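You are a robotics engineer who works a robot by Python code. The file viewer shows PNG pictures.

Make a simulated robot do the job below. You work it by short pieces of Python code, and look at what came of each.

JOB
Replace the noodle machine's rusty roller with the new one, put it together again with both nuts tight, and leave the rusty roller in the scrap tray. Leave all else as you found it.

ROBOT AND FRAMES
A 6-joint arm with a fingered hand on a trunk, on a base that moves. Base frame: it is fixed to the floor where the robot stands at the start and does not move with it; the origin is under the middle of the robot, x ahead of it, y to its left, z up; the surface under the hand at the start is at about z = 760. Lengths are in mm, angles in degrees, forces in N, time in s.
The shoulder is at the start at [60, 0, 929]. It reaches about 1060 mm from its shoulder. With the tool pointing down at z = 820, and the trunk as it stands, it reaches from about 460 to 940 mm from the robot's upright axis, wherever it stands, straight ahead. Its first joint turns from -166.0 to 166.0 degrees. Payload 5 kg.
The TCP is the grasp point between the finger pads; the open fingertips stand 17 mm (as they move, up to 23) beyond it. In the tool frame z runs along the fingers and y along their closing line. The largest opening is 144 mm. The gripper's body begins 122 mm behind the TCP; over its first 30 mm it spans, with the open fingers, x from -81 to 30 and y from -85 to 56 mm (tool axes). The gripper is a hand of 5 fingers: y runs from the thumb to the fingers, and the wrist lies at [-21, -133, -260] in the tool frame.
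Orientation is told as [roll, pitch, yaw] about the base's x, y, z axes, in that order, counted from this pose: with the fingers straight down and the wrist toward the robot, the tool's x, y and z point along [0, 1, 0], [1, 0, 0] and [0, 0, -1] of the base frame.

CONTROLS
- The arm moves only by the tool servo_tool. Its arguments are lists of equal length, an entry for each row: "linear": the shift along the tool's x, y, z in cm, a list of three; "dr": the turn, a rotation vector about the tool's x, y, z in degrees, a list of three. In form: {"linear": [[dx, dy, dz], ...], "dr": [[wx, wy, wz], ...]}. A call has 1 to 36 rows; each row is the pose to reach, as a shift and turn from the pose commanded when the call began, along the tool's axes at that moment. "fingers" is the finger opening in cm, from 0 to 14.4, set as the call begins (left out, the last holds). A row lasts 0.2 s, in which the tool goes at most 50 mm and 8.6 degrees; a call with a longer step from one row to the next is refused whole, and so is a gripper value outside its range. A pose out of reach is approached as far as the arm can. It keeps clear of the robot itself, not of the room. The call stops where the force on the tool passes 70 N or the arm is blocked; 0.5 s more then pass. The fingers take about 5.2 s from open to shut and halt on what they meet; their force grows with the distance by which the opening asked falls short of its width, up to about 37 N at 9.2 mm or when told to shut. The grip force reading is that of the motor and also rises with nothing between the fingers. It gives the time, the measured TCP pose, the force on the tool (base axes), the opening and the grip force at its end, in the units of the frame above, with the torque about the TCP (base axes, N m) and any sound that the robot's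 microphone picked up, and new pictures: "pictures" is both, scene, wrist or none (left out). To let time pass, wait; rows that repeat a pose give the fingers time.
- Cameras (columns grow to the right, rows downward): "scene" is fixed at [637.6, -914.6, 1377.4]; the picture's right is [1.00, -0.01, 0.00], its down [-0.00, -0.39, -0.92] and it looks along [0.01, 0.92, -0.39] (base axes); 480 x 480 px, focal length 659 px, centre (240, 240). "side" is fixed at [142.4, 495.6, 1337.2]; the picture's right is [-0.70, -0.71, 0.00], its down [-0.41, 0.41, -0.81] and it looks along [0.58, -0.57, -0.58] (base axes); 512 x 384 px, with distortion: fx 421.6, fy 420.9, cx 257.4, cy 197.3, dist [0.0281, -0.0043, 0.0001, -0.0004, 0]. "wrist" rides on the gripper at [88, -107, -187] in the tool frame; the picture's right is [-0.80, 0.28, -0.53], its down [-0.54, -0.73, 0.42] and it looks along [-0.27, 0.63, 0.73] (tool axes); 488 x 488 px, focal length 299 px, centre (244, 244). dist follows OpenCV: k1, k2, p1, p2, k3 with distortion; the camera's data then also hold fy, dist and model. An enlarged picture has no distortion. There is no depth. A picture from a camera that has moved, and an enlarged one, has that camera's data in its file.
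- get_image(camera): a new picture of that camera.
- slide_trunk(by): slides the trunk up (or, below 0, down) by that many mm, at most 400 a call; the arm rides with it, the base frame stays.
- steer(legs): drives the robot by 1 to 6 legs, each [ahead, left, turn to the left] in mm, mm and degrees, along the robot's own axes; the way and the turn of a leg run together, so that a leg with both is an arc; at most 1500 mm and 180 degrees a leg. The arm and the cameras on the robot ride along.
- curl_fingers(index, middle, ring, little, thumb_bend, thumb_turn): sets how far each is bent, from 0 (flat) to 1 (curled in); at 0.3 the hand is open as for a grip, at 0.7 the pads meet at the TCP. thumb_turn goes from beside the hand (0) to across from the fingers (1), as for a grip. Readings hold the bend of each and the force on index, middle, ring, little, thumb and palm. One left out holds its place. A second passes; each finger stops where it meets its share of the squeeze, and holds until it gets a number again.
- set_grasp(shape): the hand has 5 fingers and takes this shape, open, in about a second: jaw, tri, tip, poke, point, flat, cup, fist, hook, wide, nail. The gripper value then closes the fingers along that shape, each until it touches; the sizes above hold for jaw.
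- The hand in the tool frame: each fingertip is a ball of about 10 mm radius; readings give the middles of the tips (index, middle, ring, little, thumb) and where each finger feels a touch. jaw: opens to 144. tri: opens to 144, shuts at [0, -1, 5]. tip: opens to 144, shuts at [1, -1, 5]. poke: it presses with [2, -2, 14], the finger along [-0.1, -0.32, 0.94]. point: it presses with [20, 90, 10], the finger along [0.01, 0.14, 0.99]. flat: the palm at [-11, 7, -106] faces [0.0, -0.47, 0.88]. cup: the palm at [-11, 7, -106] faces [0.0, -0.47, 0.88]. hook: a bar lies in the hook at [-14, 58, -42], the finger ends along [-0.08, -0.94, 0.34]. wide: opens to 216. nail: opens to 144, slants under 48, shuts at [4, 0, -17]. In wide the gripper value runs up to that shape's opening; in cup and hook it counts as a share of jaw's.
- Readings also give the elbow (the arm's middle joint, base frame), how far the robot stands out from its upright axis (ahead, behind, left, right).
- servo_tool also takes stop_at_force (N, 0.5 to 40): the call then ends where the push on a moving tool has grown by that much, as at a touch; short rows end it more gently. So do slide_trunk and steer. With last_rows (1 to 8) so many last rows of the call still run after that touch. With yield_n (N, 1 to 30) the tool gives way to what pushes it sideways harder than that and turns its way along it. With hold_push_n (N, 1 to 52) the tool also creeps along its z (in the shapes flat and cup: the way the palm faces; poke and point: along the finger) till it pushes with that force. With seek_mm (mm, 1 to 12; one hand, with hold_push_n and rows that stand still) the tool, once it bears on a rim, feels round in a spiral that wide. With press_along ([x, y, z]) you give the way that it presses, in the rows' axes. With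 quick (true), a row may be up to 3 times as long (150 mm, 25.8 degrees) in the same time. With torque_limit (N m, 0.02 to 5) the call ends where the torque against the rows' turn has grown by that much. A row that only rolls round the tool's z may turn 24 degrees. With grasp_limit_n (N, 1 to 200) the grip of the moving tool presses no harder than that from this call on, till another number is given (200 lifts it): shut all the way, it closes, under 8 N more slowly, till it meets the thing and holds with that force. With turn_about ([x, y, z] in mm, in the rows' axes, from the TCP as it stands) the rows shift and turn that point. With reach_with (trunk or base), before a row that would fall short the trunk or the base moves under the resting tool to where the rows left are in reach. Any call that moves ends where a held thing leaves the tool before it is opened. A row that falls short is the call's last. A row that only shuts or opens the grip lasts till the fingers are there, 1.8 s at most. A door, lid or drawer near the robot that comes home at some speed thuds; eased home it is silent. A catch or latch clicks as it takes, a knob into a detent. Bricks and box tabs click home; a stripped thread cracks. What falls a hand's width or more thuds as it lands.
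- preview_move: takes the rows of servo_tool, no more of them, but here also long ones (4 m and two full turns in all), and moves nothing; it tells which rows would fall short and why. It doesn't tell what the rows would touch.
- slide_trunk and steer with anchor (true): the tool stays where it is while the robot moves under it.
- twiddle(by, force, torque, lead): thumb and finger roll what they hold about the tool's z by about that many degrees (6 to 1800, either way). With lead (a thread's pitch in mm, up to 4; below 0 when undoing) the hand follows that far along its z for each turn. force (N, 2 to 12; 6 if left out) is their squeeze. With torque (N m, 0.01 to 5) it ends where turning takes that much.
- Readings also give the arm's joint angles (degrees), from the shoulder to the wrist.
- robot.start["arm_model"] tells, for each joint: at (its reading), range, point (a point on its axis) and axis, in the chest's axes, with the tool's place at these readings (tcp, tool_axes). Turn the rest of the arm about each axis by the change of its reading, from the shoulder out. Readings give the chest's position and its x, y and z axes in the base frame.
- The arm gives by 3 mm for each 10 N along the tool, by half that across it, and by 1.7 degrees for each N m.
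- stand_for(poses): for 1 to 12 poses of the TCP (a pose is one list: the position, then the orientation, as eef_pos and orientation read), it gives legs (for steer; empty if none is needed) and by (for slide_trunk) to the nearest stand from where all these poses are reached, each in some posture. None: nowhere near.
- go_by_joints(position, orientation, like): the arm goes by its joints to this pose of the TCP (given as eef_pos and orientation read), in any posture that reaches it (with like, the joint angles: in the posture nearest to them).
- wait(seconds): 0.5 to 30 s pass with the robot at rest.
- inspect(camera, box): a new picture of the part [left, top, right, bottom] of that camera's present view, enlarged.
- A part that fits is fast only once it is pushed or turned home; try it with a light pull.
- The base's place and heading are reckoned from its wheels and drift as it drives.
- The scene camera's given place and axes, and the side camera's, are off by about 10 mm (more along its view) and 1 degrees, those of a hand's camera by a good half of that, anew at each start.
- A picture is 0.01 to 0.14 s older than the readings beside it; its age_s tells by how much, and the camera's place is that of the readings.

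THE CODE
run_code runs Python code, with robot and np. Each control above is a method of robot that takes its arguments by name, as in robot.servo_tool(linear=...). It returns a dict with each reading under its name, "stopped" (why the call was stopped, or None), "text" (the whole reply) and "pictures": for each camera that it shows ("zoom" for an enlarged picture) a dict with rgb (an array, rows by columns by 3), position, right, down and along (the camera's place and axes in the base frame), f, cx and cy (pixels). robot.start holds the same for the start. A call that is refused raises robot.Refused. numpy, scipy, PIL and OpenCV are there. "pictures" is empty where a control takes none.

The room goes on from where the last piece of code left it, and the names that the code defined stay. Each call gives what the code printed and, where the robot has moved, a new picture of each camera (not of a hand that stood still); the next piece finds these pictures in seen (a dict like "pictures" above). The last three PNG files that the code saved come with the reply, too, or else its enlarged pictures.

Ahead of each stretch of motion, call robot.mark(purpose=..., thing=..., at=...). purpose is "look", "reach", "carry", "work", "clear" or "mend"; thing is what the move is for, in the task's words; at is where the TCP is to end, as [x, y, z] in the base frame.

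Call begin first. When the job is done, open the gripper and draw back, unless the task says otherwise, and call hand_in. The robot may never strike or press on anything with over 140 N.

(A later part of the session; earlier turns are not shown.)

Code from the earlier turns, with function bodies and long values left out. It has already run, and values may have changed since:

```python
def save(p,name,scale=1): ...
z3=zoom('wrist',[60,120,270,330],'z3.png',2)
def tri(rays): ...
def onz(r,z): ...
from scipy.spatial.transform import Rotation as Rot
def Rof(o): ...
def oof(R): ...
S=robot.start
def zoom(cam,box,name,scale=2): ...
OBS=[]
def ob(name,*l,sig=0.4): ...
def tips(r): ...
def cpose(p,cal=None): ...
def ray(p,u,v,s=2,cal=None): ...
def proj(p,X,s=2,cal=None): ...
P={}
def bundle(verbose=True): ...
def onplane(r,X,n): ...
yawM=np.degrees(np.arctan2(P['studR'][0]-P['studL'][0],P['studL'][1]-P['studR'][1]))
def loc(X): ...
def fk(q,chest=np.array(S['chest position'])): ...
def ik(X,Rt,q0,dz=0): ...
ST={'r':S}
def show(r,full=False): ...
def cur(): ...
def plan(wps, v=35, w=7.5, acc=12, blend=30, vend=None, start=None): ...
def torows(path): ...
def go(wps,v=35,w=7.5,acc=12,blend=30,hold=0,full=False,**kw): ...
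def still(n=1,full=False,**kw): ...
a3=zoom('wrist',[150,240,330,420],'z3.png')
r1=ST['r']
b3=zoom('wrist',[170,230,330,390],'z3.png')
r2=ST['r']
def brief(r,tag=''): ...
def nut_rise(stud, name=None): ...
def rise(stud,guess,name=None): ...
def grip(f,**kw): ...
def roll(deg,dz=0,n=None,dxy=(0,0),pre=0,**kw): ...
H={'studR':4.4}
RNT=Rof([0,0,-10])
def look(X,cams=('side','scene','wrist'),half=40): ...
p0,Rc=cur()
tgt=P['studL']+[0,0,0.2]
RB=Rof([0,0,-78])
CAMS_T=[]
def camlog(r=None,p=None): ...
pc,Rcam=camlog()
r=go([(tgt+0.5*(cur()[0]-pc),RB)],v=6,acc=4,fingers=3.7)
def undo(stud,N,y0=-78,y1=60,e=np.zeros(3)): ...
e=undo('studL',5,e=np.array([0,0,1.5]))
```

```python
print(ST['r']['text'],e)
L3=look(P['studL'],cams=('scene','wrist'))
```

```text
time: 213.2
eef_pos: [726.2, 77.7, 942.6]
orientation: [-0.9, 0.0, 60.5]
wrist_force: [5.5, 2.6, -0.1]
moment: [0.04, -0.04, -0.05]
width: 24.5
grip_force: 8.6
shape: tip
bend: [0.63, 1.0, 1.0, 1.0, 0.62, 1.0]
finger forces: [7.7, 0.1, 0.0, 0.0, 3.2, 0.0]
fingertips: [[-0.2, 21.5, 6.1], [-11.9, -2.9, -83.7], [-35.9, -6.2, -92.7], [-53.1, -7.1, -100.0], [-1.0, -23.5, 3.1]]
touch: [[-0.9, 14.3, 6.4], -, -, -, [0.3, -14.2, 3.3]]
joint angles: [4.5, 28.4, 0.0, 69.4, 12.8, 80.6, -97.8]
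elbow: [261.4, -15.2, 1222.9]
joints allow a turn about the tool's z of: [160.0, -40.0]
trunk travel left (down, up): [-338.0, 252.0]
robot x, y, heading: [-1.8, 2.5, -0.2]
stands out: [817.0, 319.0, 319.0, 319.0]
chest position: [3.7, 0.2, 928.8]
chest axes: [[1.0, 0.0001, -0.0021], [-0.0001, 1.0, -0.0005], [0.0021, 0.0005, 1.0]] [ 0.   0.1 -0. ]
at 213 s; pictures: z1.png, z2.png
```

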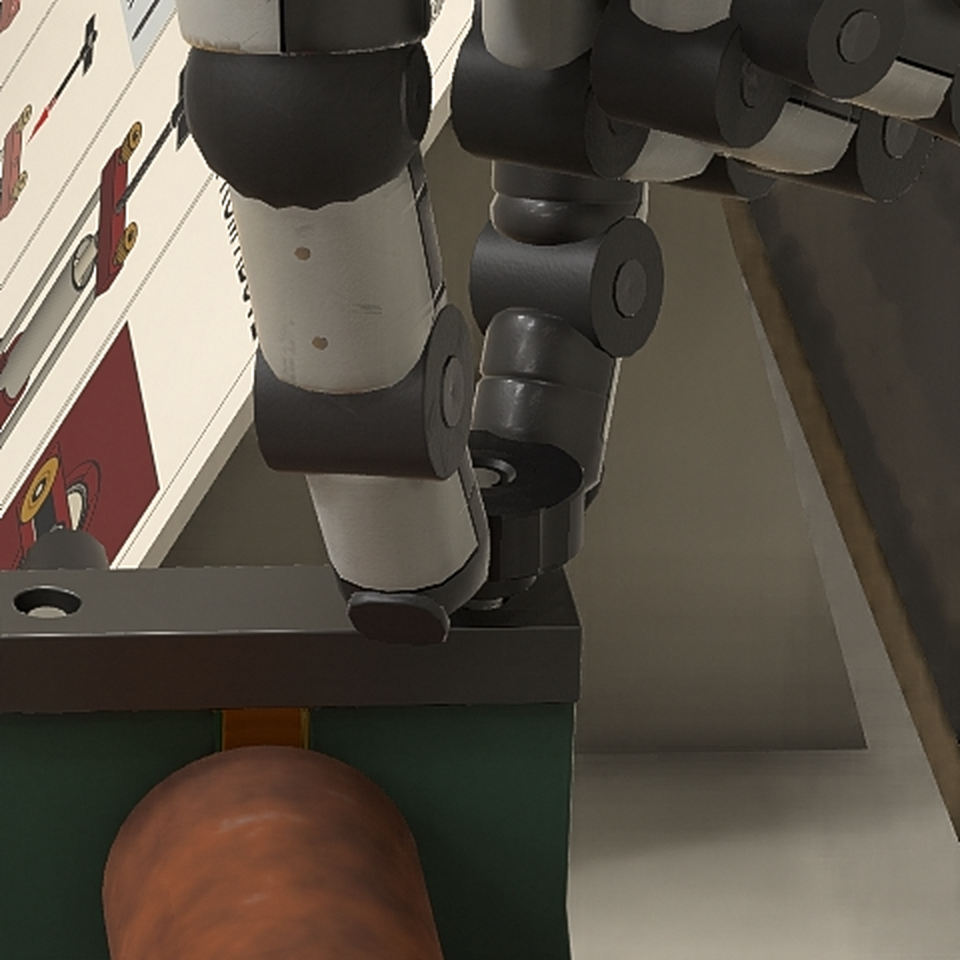

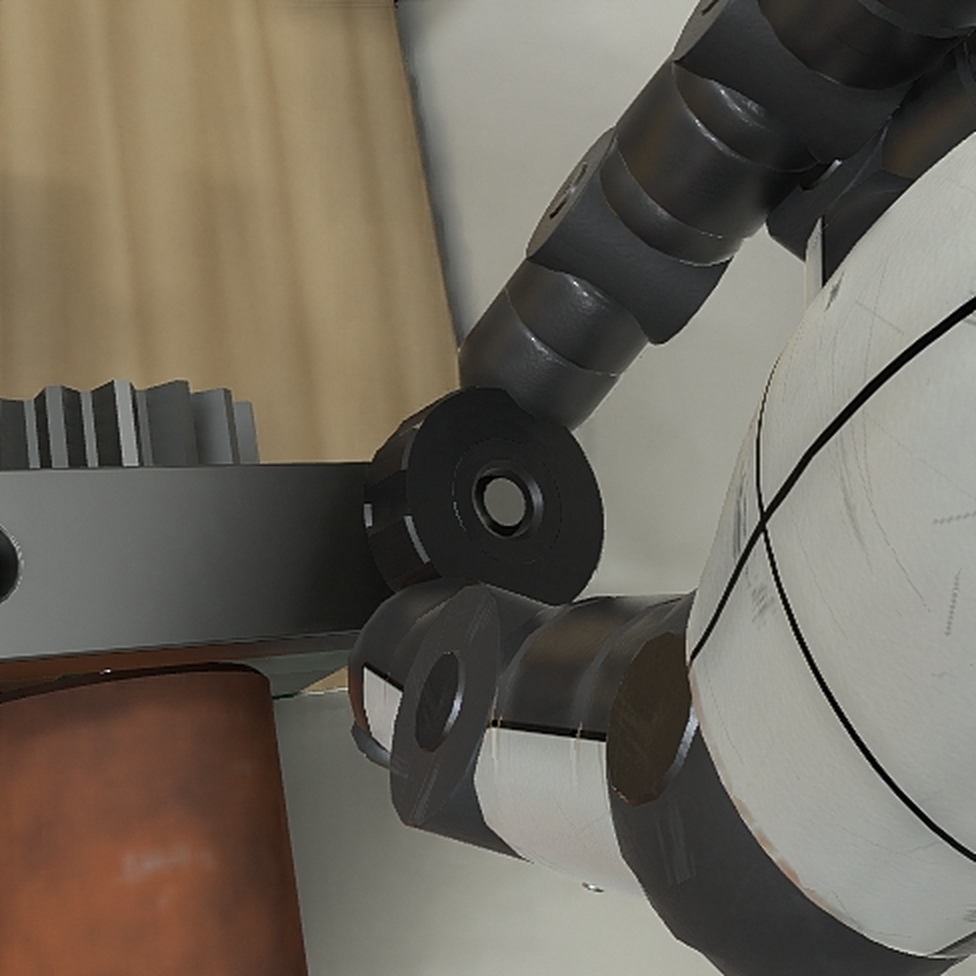

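```python
print(onz(ray(L3['wrist'],504,501),P['studL'][2]))
ob('studL',(L3['wrist'],504,501))
keep=P['studL'].copy(); P['studL']=keep+[0.6,0,0]
e=undo('studL',9,e=np.array([0.5,0,0]))
P['studL']=keep
print(ST['r'].get('touch'))
```

```text
[727.7  76.2 941.1]
back None t 218.2 [724.4, 77.8, 944.1] [0.1, -0.3, -78.3] F [0.4, 0.2, 0.1] M [0.0, 0.01, -0.01] w 37.9 ff 0.0 0.1 {}
turn None t 221.7 [724.9, 77.5, 944.4] [-0.6, 0.1, 60.0] F [2.7, 2.6, -2.3] M [0.01, -0.04, -0.02] w 26.4 ff 7.1 3.8 {}
   rise 3.5 0.15 [725.3  77.3 943.5]
[[0.2, 15.4, 5.2], None, None, None, [-0.2, -12.7, 4.6]]
at 222 s; pictures: scene, wrist, side, z1.png
```

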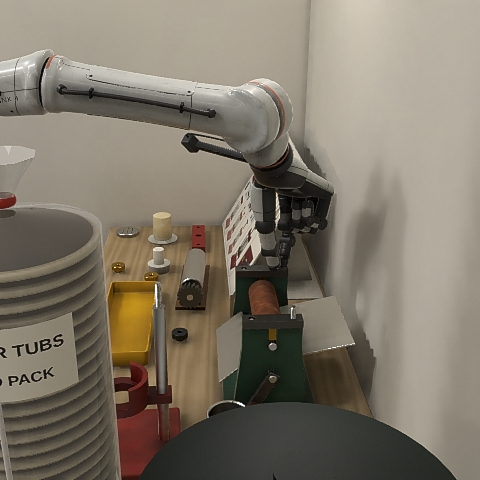

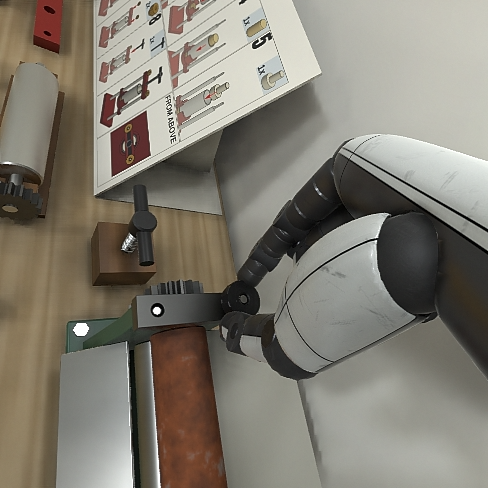

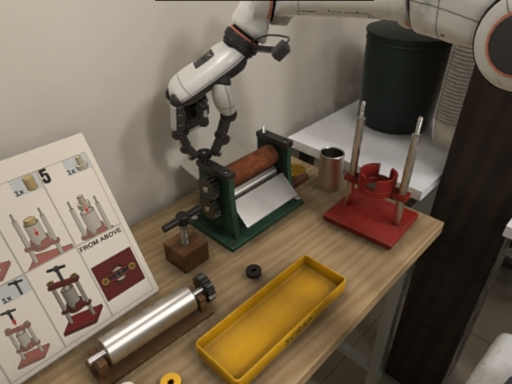

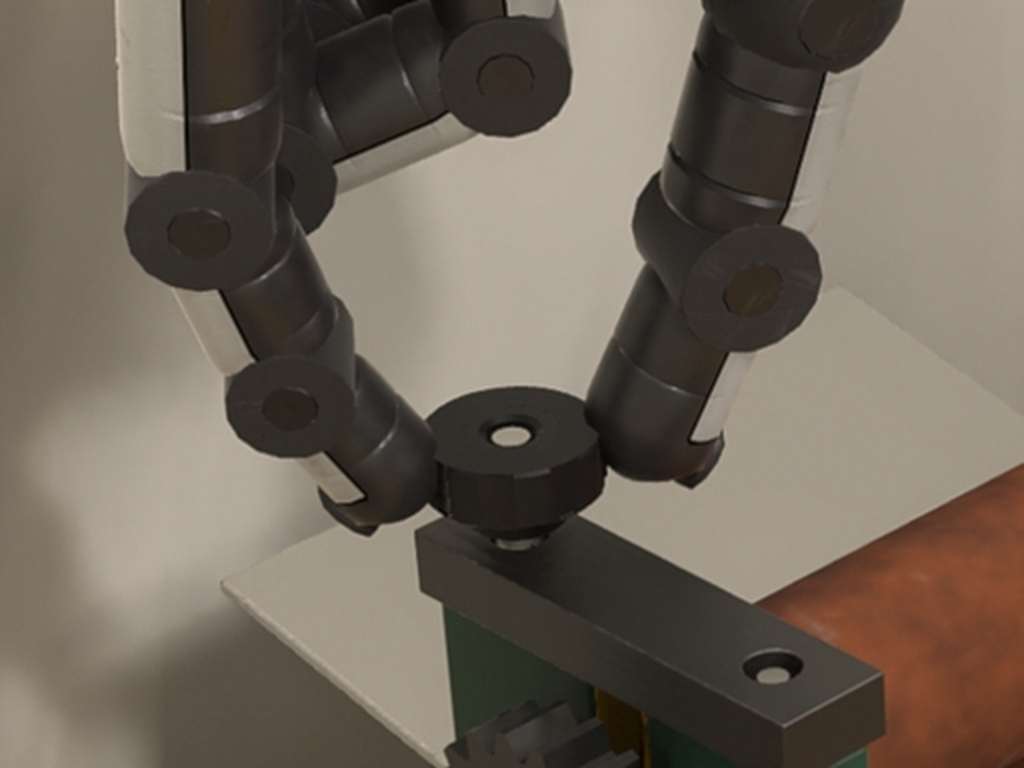

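```python
OBS.pop()
def rise(stud,guess,name=None):
    hs,val,p=nut_rise(stud,name)
    dv=np.convolve(np.gradient(val),np.ones(7)/7,'same'); m=(hs>guess-2.5)&(hs<guess+5)
    h=hs[m][np.argmax(dv[m])]; m=np.abs(hs-h)<0.9; w=np.clip(dv[m],0,None)
    return round(float((hs[m]*w).sum()/w.sum()),2)
H['studL']=rise('studL',3.6); print(H)
P['studL']=keep+[0.6,0.3,0]
e=undo('studL',9,e=e)
P['studL']=keep
print(ST['r'].get('touch'))
```

```text
{'studR': 8.4, 'studL': 3.87}
back None t 226.2 [727.1, 79.5, 943.0] [0.2, 0.0, -77.9] F [-0.2, 1.1, 0.4] M [-0.03, -0.01, -0.02] w 36.1 ff 0.1 0.0 {}
turn None t 229.6 [726.1, 77.4, 943.2] [-0.3, 0.1, 60.0] F [0.9, 1.2, -0.1] M [-0.02, -0.04, -0.04] w 24.9 ff 7.5 6.6 {}
   rise 4.18 0.31 [726.2  79.2 943.1]
back None t 233.3 [724.9, 78.1, 943.9] [0.1, -0.3, -78.2] F [0.2, -0.3, 0.0] M [-0.01, 0.0, 0.0] w 37.4 ff 0.0 0.0 {}
turn None t 236.8 [726.9, 76.3, 944.6] [-0.4, 0.1, 60.3] F [1.6, 1.3, 0.6] M [0.03, 0.01, -0.01] w 25.0 ff 7.7 5.6 {}
   rise 4.59 0.41 [724.8  77.5 944.3]
back None t 240.5 [725.8, 77.3, 944.7] [0.3, -0.3, -78.2] F [0.5, 0.2, -0.4] M [0.01, -0.02, -0.01] w 37.3 ff 0.0 0.0 {}
turn None t 243.9 [726.8, 76.1, 943.0] [-1.0, 0.0, 60.0] F [0.1, 1.7, -1.1] M [0.04, -0.01, -0.03] w 24.3 ff 7.3 5.8 {}
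   rise 5.11 0.52 [726.2  77.6 944.3]
back None t 247.6 [725.9, 78.9, 943.6] [0.3, -0.1, -78.0] F [-0.6, 0.1, -0.8] M [-0.04, 0.0, 0.01] w 39.2 ff 0.0 0.0 {}
turn None t 251.2 [725.9, 76.5, 946.1] [-0.4, 0.0, 60.0] F [0.2, -0.7, -0.4] M [0.02, -0.04, 0.0] w 24.5 ff 6.7 6.2 {}
   rise 7.85 2.74 [726.   78.4 944. ]
[[-0.2, 15.1, 6.6], None, None, None, [1.2, -13.0, 3.7]]
at 251 s; pictures: scene, wrist, side, z1.png
```

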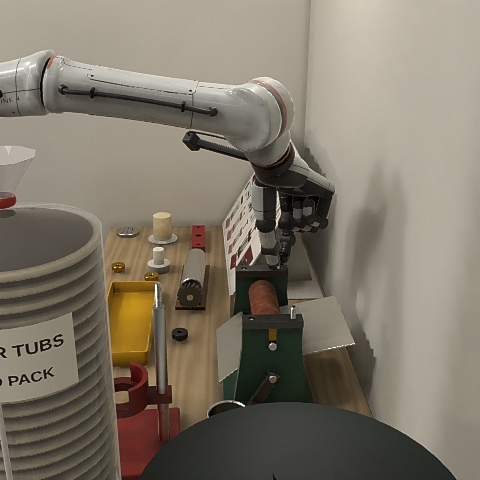

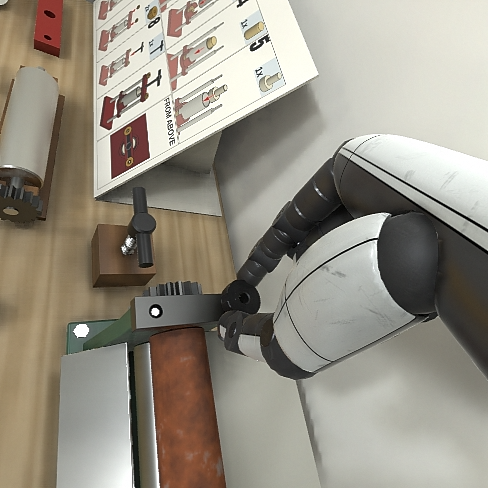

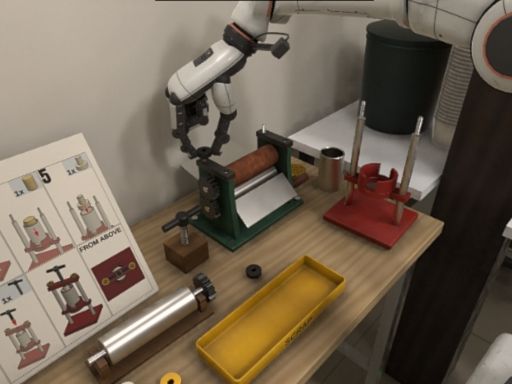

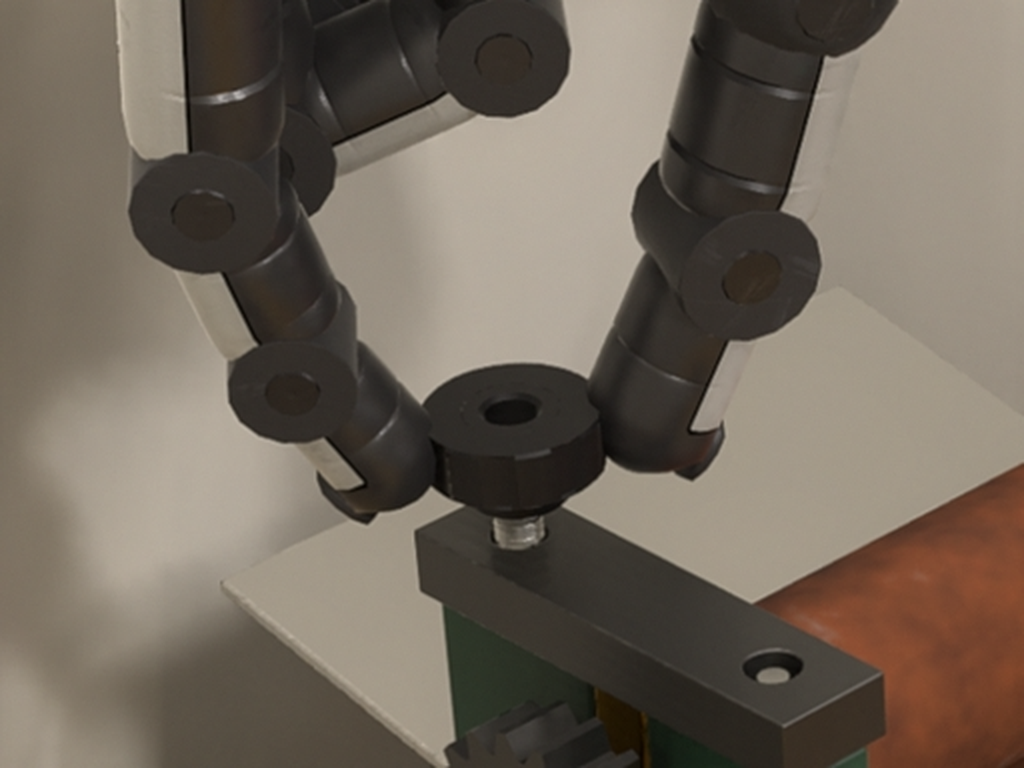

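```python
p0,Rc=cur()
NUTL=np.array([553,160,778.])
robot.mark(purpose='carry',thing='left nut to the table',at=NUTL.tolist())
r=go([(p0+[0,0,16],Rc,6),(p0+[0,0,40],Rc,15),([585,145,965],Rof([0,0,5])),([553,160,880],RNT),([553,160,786],RNT)],v=35,w=8,acc=6,blend=45)
if not r['stopped'] and r['width']>20:
    p0,Rc=cur()
    r=go([(p0+[0,0,-13],Rc)],v=2,acc=3,stop_at_force=2.5)
L1=look(NUTL,cams=('scene','side'))
```

```text
rows 21
{'stopped': None, 'time': 255.7, 'eef_pos': [551.6, 160.9, 787.1], 'orientation': [-0.2, 0.0, -10.0], 'wrist_force': [0.6, -0.3, -1.2], 'moment': [-0.03, 0.0, -0.01], 'width': 25.2, 'grip_force': 8.0, 'finger forces': [7.4, 0.0, 0.1, 0.0, 7.2, 0.0], 'fingertips': [[1.5, 20.5, 6.2], [-12.1, -3.3, -83.1], [-36.0, -6.1, -93.1], [-52.4, -8.1, -100.2], [0.0, -23.0, 3.9]], 'joint angles': [-24.5, 2.2, 0.0, 127.6, -56.8, 31.2, 66.3]}
{'touch': [[0.3, 13.8, 5.8], None, None, None, [1.1, -13.3, 3.9]], "joints allow a turn about the tool's z of": [190.0, -10.0]}
rows 7
{'stopped': "stopped in row 6: the force on the tool changed by as much as was asked; the commanded pose now lies on the row's line, as far along as the tool got", 'time': 257.5, 'eef_pos': [552.9, 162.0, 778.1], 'orientation': [-0.2, -0.1, -9.9], 'wrist_force': [-0.4, 0.3, -0.4], 'moment': [0.01, -0.02, 0.01], 'width': 25.6, 'grip_force': 7.9, 'finger forces': [7.4, 0.0, 0.0, 0.0, 7.4, 0.0], 'fingertips': [[1.7, 20.6, 4.7], [-12.1, -3.3, -83.1], [-36.0, -6.1, -93.1], [-52.4, -8.1, -100.2], [1.0, -22.7, 4.8]], 'joint angles': [-24.5, 3.2, 0.0, 128.1, -58.9, 30.0, 69.3]}
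{'touch': [[1.1, 13.9, 4.7], None, None, None, [2.2, -13.8, 3.9]], "joints allow a turn about the tool's z of": [190.0, -10.0], 'stopped in row 6': "the force on the tool changed by as much as was asked; the commanded pose now lies on the row's line, as far along as the tool got"}
at 258 s; pictures: scene, wrist, side, z1.png, z2.png
```

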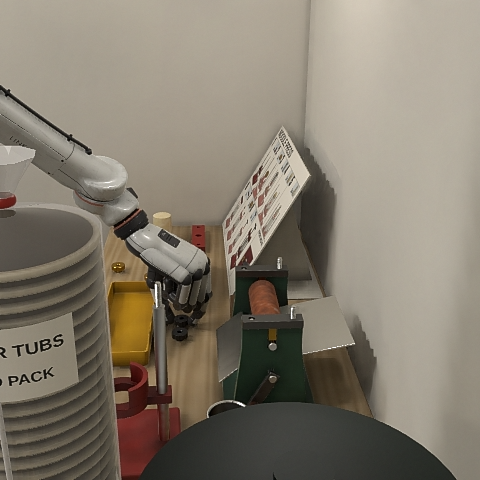

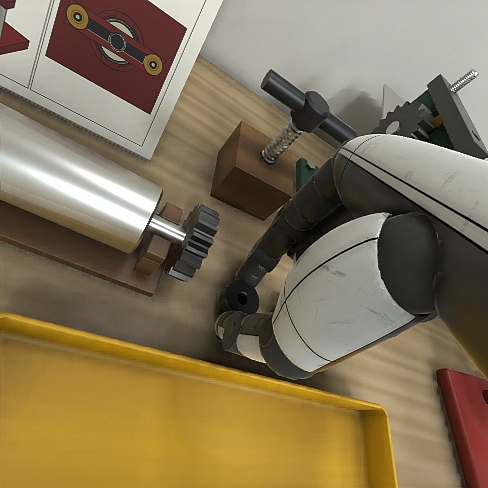

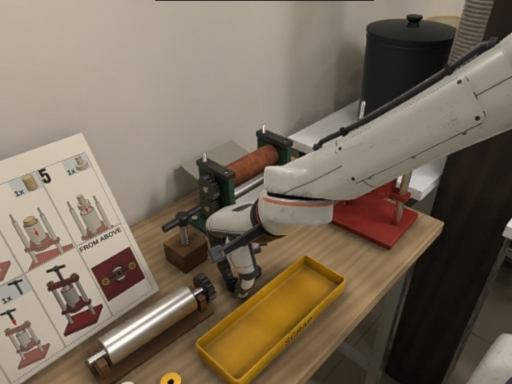

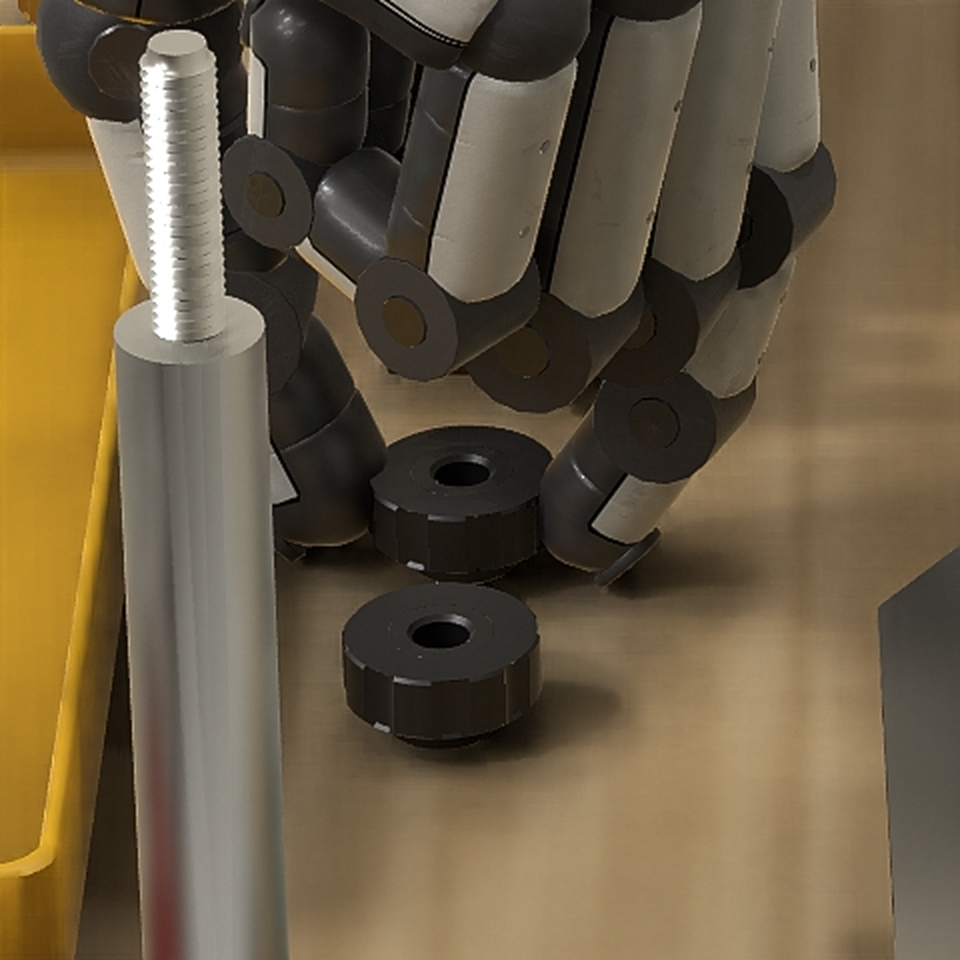

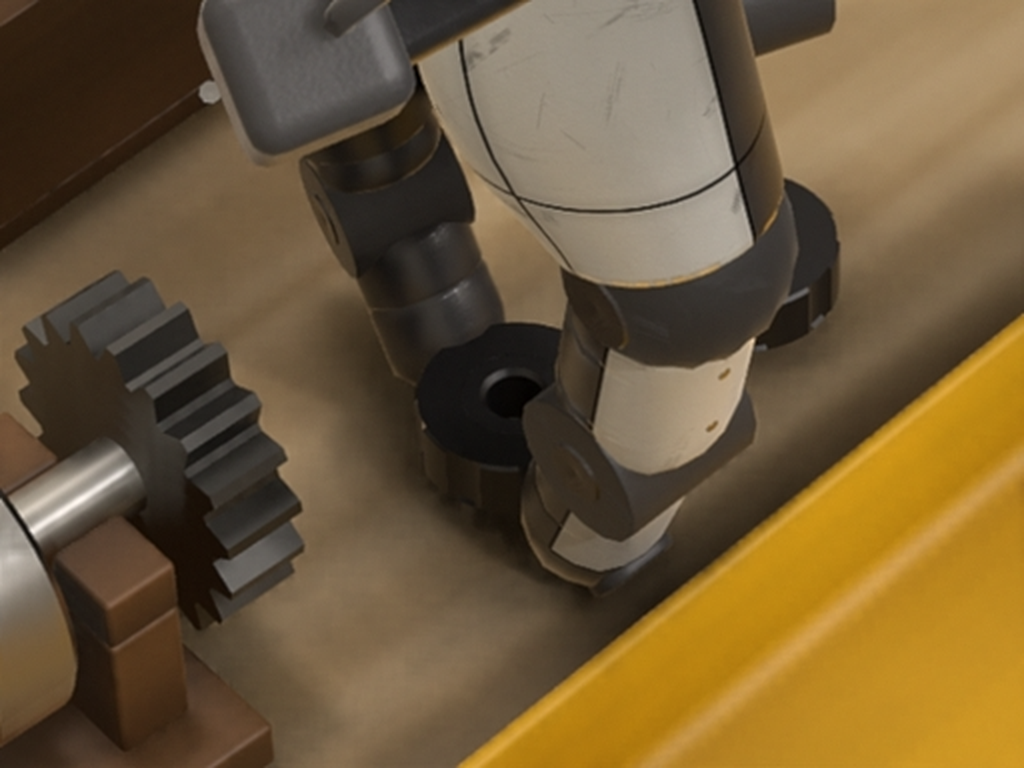

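```python
G3=zoom('wrist',[80,160,240,320],None)
p0,Rc=cur()
robot.mark(purpose='clear',thing='left nut on the table',at=(p0+[10,0,45]).tolist())
brief(grip(4.0),'open')
RM=Rof([0,0,yawM])
CL=(P['studL']+P['holeL'])/2; CL[2]=923.3
CR=(P['studR']+P['holeR'])/2; CR[2]=923.3
robot.mark(purpose='reach',thing='left bearing cap',at=CL.tolist())
r=go([(p0+[9,0,50],Rc,25),([575,130,975],Rof([0,0,-3])),(CL+[0,0,65],RM),(CL+[0,0,20],RM,12)],v=35,w=8,acc=8,blend=50,fingers=10.4)
L3=look(CL+[0,0,8],half=55)
print(CL,tips(r))
```

```text
open None t 259.1 [553.1, 161.8, 777.3] [-0.2, -0.1, -9.9] F [-1.4, -1.2, 2.6] M [-0.03, -0.09, -0.02] w 39.1 ff 2.6 0.1 {}
rows 18
{'stopped': None, 'time': 263.2, 'eef_pos': [696.8, 76.7, 942.0], 'orientation': [0.2, 0.2, 2.8], 'wrist_force': [-0.5, 0.0, 0.7], 'moment': [-0.01, 0.02, 0.03], 'width': 103.2, 'grip_force': 0.1, 'finger forces': [0.0, 0.0, 0.1, 0.0, 0.0, 0.0], 'fingertips': [[-0.1, 62.1, 5.9], [-12.1, -4.7, -67.1], [-34.3, -10.2, -78.2], [-52.5, -12.1, -86.9], [0.0, -63.3, 3.4]], 'joint angles': [-5.2, 9.7, 0.0, 95.2, -13.7, 44.5, -7.7]}
{"joints allow a turn about the tool's z of": [110.0, -110.0]}
[695.4  76.6 923.3] {'index': array([758.8,  79.7, 935.9]), 'middle': array([ 692.9,   64.2, 1009.1]), 'ring': array([ 688.6,   41.7, 1020.1]), 'little': array([ 687.6,   23.4, 1028.8]), 'thumb': array([633.6,  73.6, 938.8])}
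at 263 s; pictures: scene, wrist, side, z1.png, z2.png, z3.png
```

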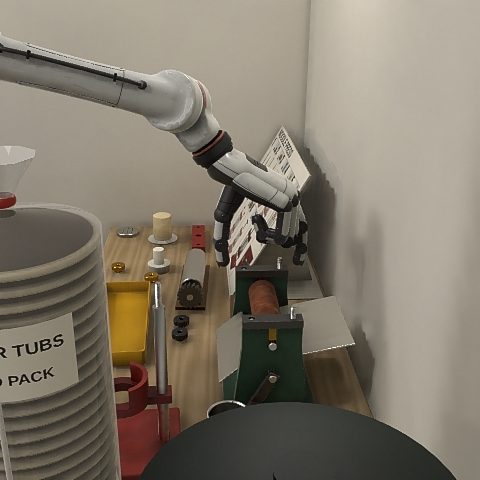

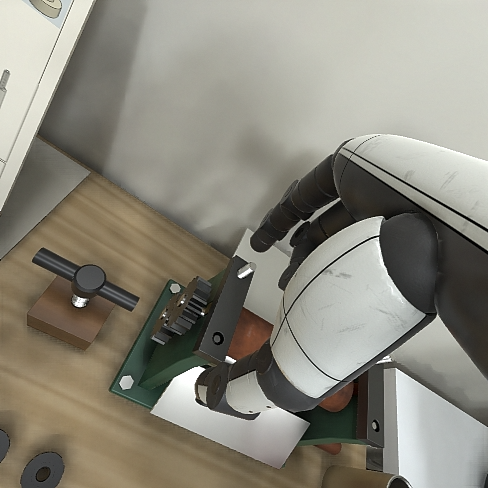

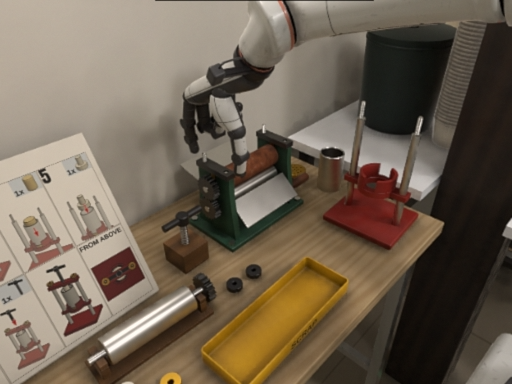

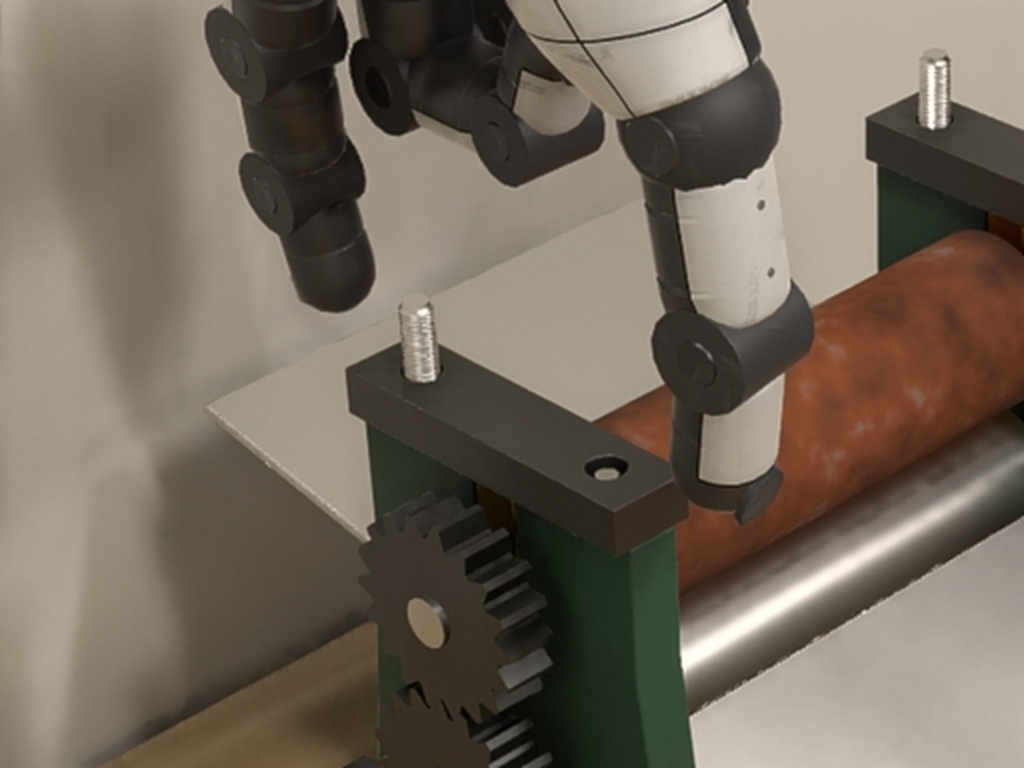

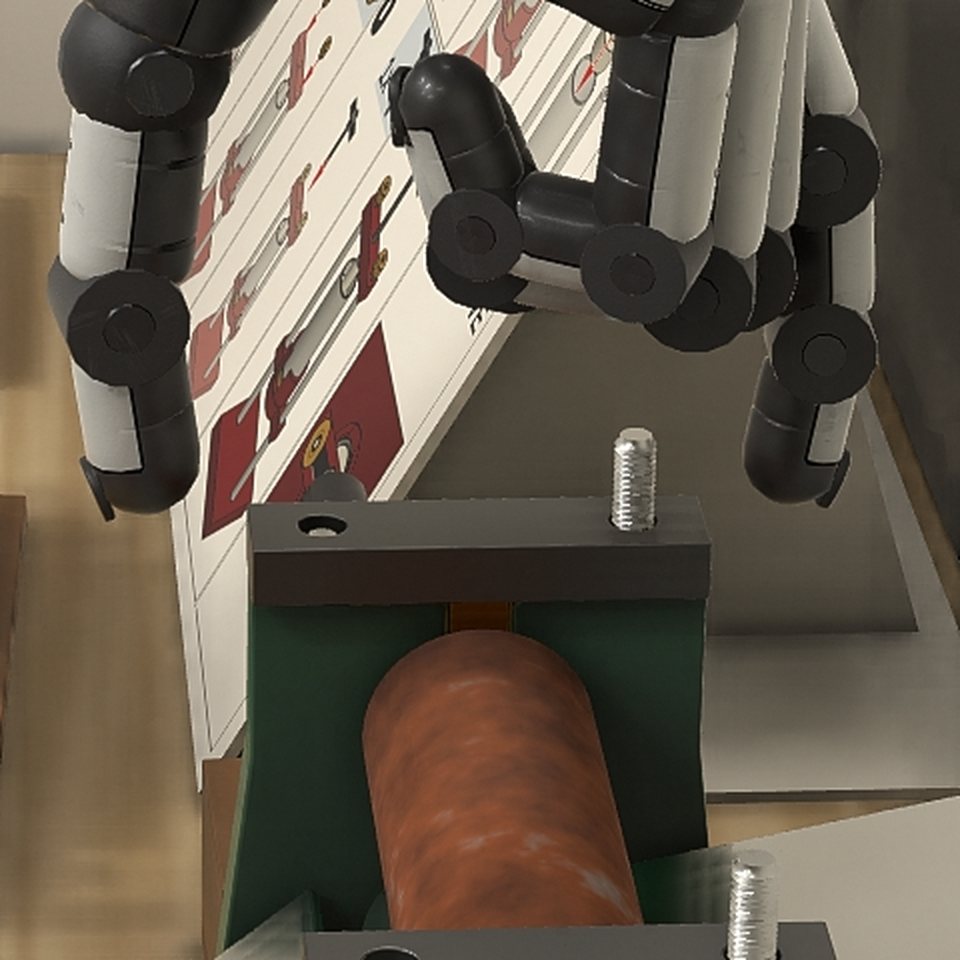

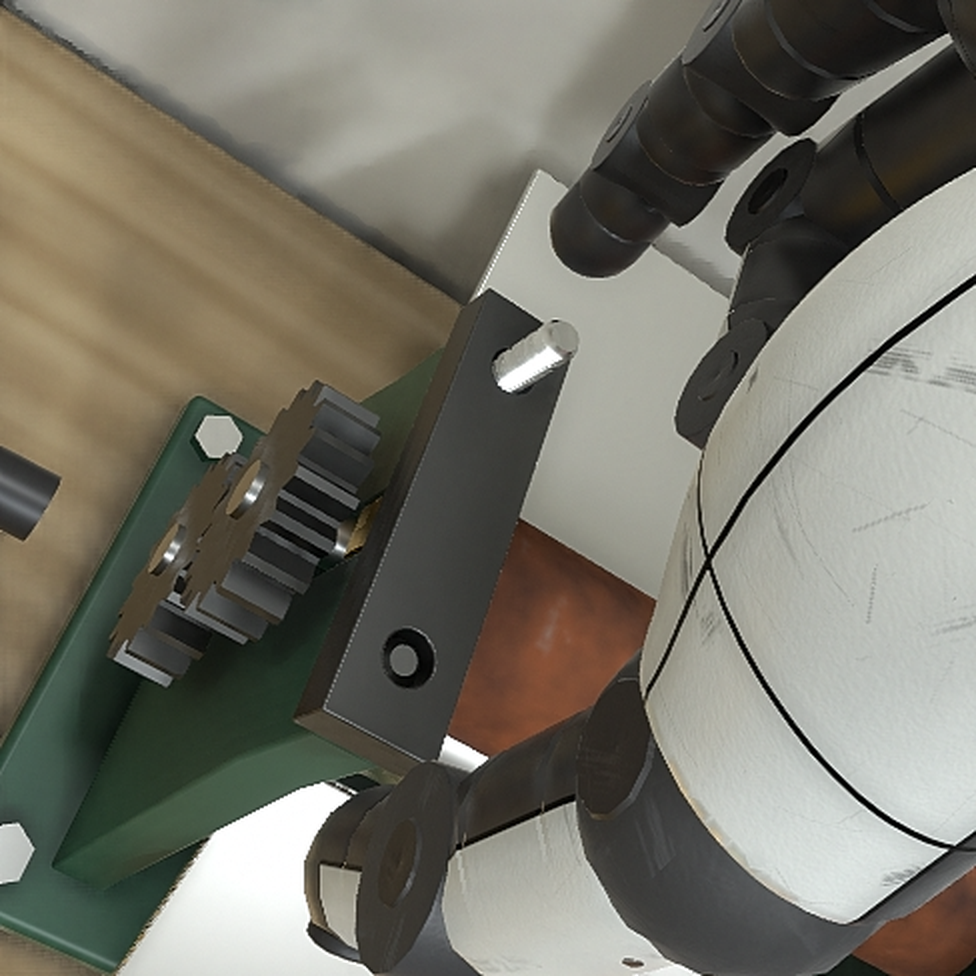

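```python
print('index',tri([ray(L3['side'],334,270),ray(L3['scene'],794,455)]))
print('thumb',tri([ray(L3['side'],724,461),ray(L3['scene'],143,458)]))
print('wrist stud',proj(L3['wrist'],P['studL']),onz(ray(L3['wrist'],562,337),P['studL'][2]),'hole',onz(ray(L3['wrist'],409,659),923.3))
T1=zoom('side',[190,224,403,384],'z1.png')
```

```text
index (array([756. ,  78. , 936.8]), [0.0, 0.0])
thumb (array([631. ,  71.5, 938.9]), [0.2, 0.2])
wrist stud [562.8 334.7] [724.9  78.1 941.1] hole [665.3  74.4 923.3]
at 263 s; pictures: z1.png
```

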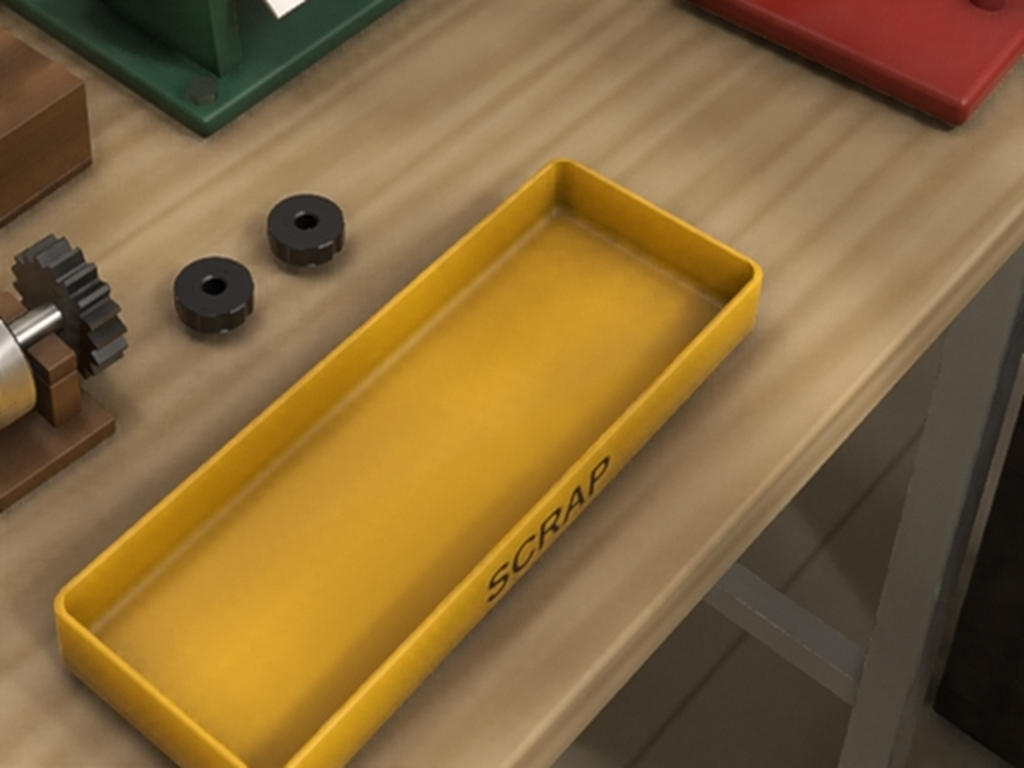

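```python
print(camlog(),cur()[0],fk(ST['r']['joint angles'],np.array(ST['r']['chest position']))[0],ST['r']['chest position'])
print([onz(ray(T1,u,v),790) for u,v in ((562,159),(761,271),(56,602))])
print('nuts',onz(ray(T1,305,219),776),onz(ray(T1,213,284),776), tri([ray(T1,305,219),ray(L1['scene'],441,632)]))
p=L3['wrist']
for n,X in (('i',[756,78,936.8]),('ir',[758.8,79.7,935.9])): print(n,proj(p,X))
```

```text
(array([695.4,  74.4, 941.4]), array([[-0.,  1., -0.],
       [ 1.,  0.,  0.],
       [ 0., -0., -1.]])) [696.8  76.7 942. ] [694.2  74.8 943.2] [0.5, 0.7, 928.7]
[array([496.4,  27.8, 790. ]), array([407.2,  20.5, 790. ]), array([475.9, 291.8, 790. ])]
nuts [552.6 112.7 776. ] [551.9 160.6 776. ] (array([550.7, 114.1, 778. ]), [0.3, 0.3])
i [597.5 229.4]
ir [592.5 216.8]
at 263 s; pictures: none, as the robot has not moved
```

```python
def cur():
    r=ST['r']
    if 'est' not in r:
        pf=fk(r['joint angles'],np.array(r['chest position']))[0]
        r['est']=(np.array(r['eef_pos'],float)+pf)/2
    return r['est'].copy(),Rof(r['orientation'])
def est():
    r=ST['r']; pf=fk(r['joint angles'],np.array(r['chest position']))[0]; pc=camlog()[0]
    r['est']=(np.array(r['eef_pos'],float)+pf+pc)/3
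    print('est',r['est'],'from',r['eef_pos'],pf,pc); return r['est']
ST['r']['est']=np.array([694.4,74.9,942.4])
r=go([(CL+[0.6,0,-0.3],RM)],v=8,acc=5,fingers=9.8)
r=show(grip(7.5,grasp_limit_n=16))
est()
L3=look(CL+[0,0,-3],half=55)
```

```text
rows 4
{'stopped': None, 'time': 264.3, 'eef_pos': [696.4, 75.7, 922.3], 'orientation': [0.2, 0.3, 2.8], 'wrist_force': [0.9, -0.4, -0.5], 'moment': [0.04, 0.02, 0.02], 'width': 97.9, 'grip_force': 0.1, 'finger forces': [0.0, 0.0, 0.0, 0.0, 0.0, 0.0], 'fingertips': [[-0.1, 59.1, 5.9], [-13.0, -5.0, -66.1], [-34.3, -10.2, -78.2], [-51.4, -11.7, -88.2], [0.1, -60.2, 3.3]], 'joint angles': [-5.3, 10.5, 0.0, 96.8, -13.2, 41.7, -6.6]}
{"joints allow a turn about the tool's z of": [110.0, -110.0]}
{'stopped': None, 'time': 265.4, 'eef_pos': [696.3, 75.6, 922.7], 'orientation': [0.2, 0.2, 2.8], 'wrist_force': [0.2, 0.0, -0.3], 'moment': [-0.02, 0.01, -0.01], 'width': 81.8, 'grip_force': 16.4, 'finger forces': [15.7, 0.0, 0.1, 0.0, 15.6, 0.0], 'fingertips': [[-0.3, 51.2, 6.0], [-13.0, -5.9, -76.8], [-34.7, -9.5, -85.9], [-51.2, -9.9, -95.4], [0.1, -52.3, 4.5]], 'joint angles': [-5.3, 10.5, 0.0, 96.9, -13.2, 41.6, -6.6]}
{'mean force': [0.22, 0.13, 0.01], 'touch': [[-0.1, 44.0, 6.3], None, None, None, [-0.8, -43.6, 4.0]], "joints allow a turn about the tool's z of": [110.0, -110.0]}
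est [696.2  75.4 923.6] from [696.3, 75.6, 922.7] [695.4  75.5 924. ] [696.8  75.1 923.9]
at 265 s; pictures: scene, wrist, side, z1.png, z2.png, z3.png
```

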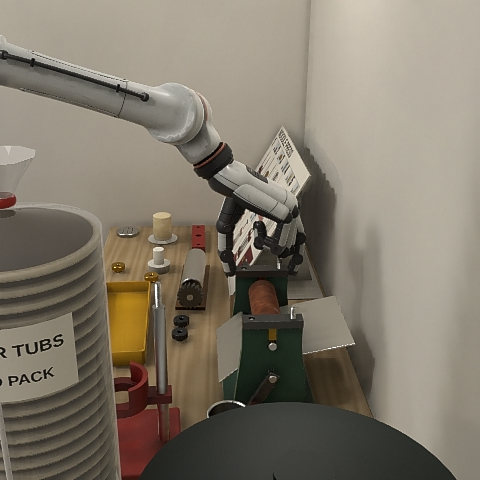

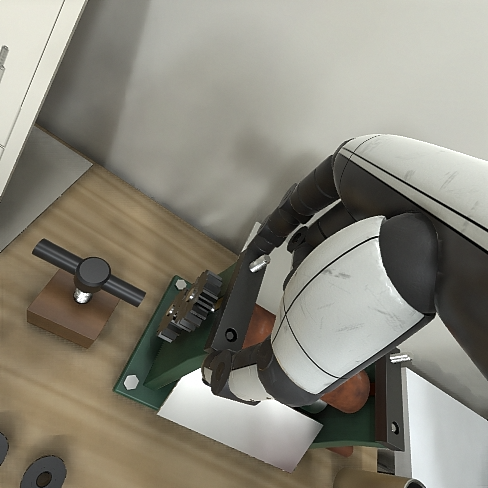

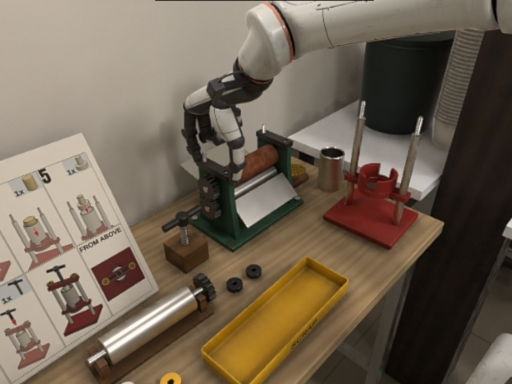

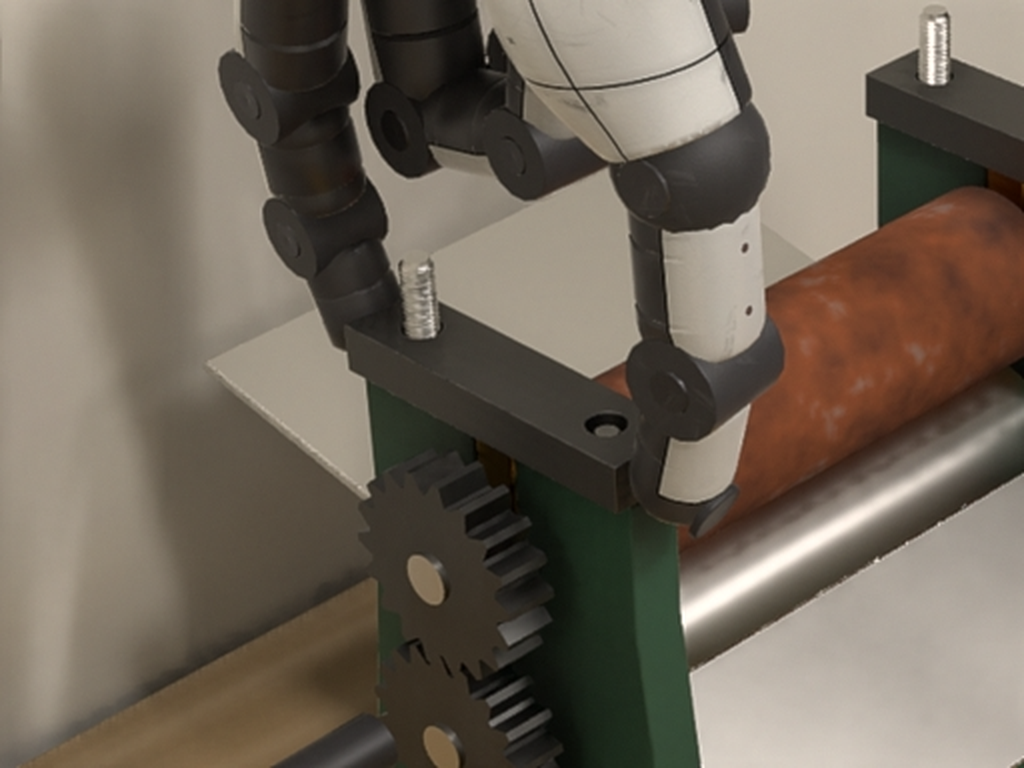

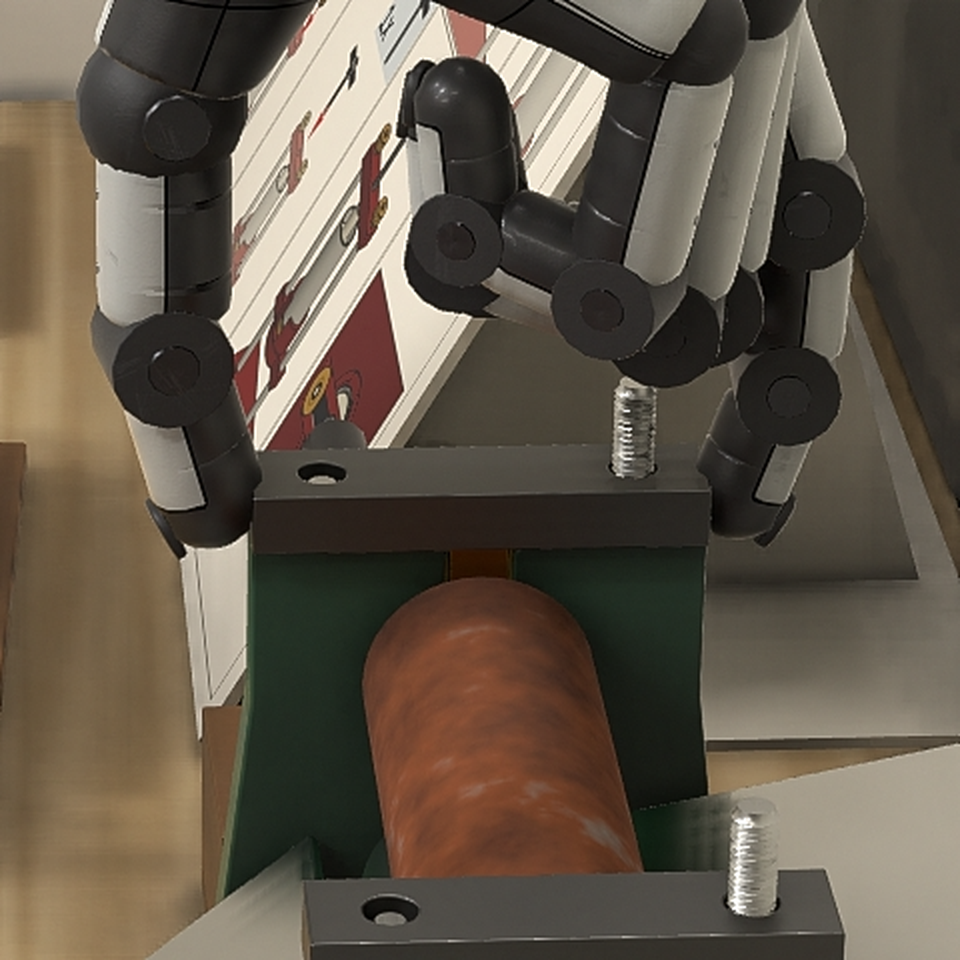

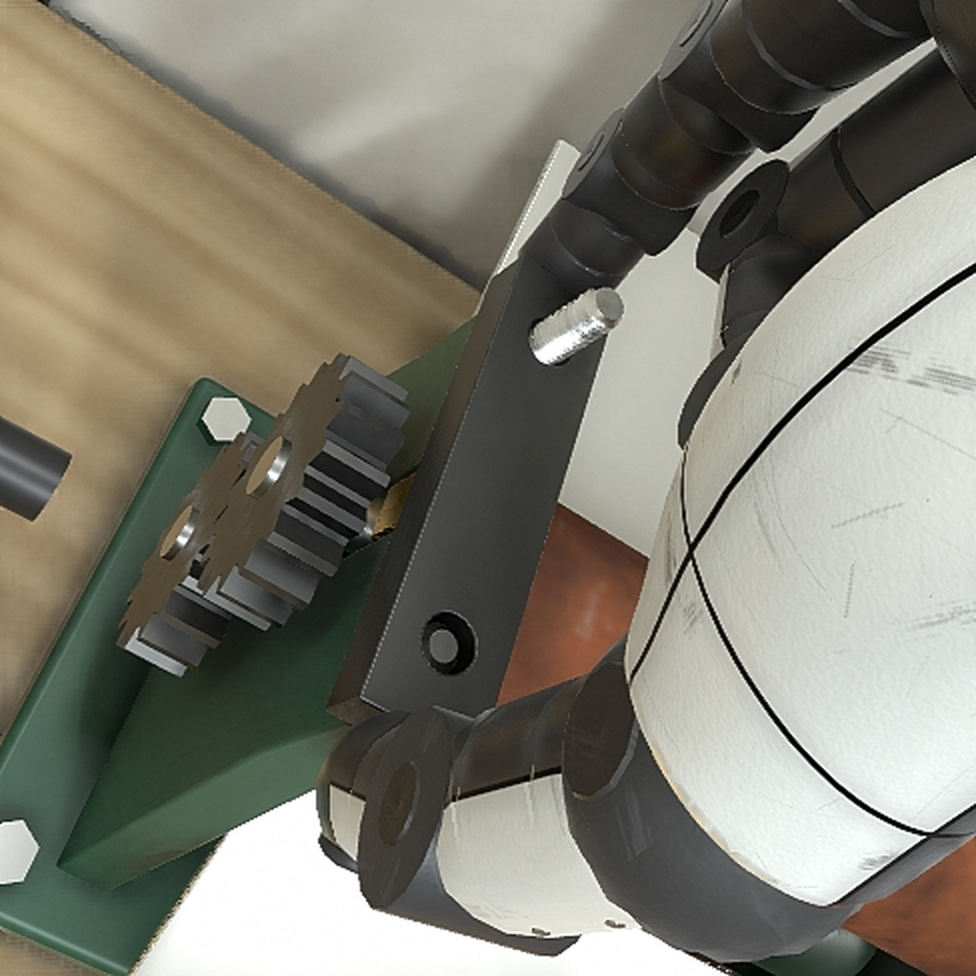

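```python
REFL=L3; GL=cur()
p0,Rc=cur()
TL=np.array([525,-5,794.])
robot.mark(purpose='carry',thing='left bearing cap to the table',at=TL.tolist())
r=go([(p0+[0,0,33],RM,7),(p0+[0,0,72],RM,18),([545,5,965],RM),([525,-5,880],RM),([525,-5,803],RM)],v=32,w=8,acc=5,blend=45)
est()
L3=look(TL+[0,0,0],half=50)
```

```text
rows 23
{'stopped': None, 'time': 271.1, 'eef_pos': [526.1, -1.7, 802.7], 'orientation': [-0.2, 0.1, 2.7], 'wrist_force': [0.6, 0.4, -2.4], 'moment': [0.01, 0.04, 0.01], 'width': 81.9, 'grip_force': 15.8, 'finger forces': [15.8, 0.0, 0.0, 0.0, 15.8, 0.0], 'fingertips': [[-0.3, 51.2, 6.0], [-12.0, -3.5, -83.2], [-34.8, -7.7, -92.8], [-51.4, -7.9, -100.4], [0.1, -52.3, 4.5]], 'joint angles': [5.0, -8.5, 0.0, 136.4, 11.8, 18.5, -26.8]}
{'touch': [[-0.5, 43.7, 6.4], None, None, None, [-0.9, -43.4, 4.2]], "joints allow a turn about the tool's z of": [0.0, 0.0]}
est [525.7  -2.1 802.9] from [526.1, -1.7, 802.7] [524.5  -2.1 803.3] [526.6  -2.4 802.6]
at 271 s; pictures: scene, wrist, side, z1.png, z2.png, z3.png
```

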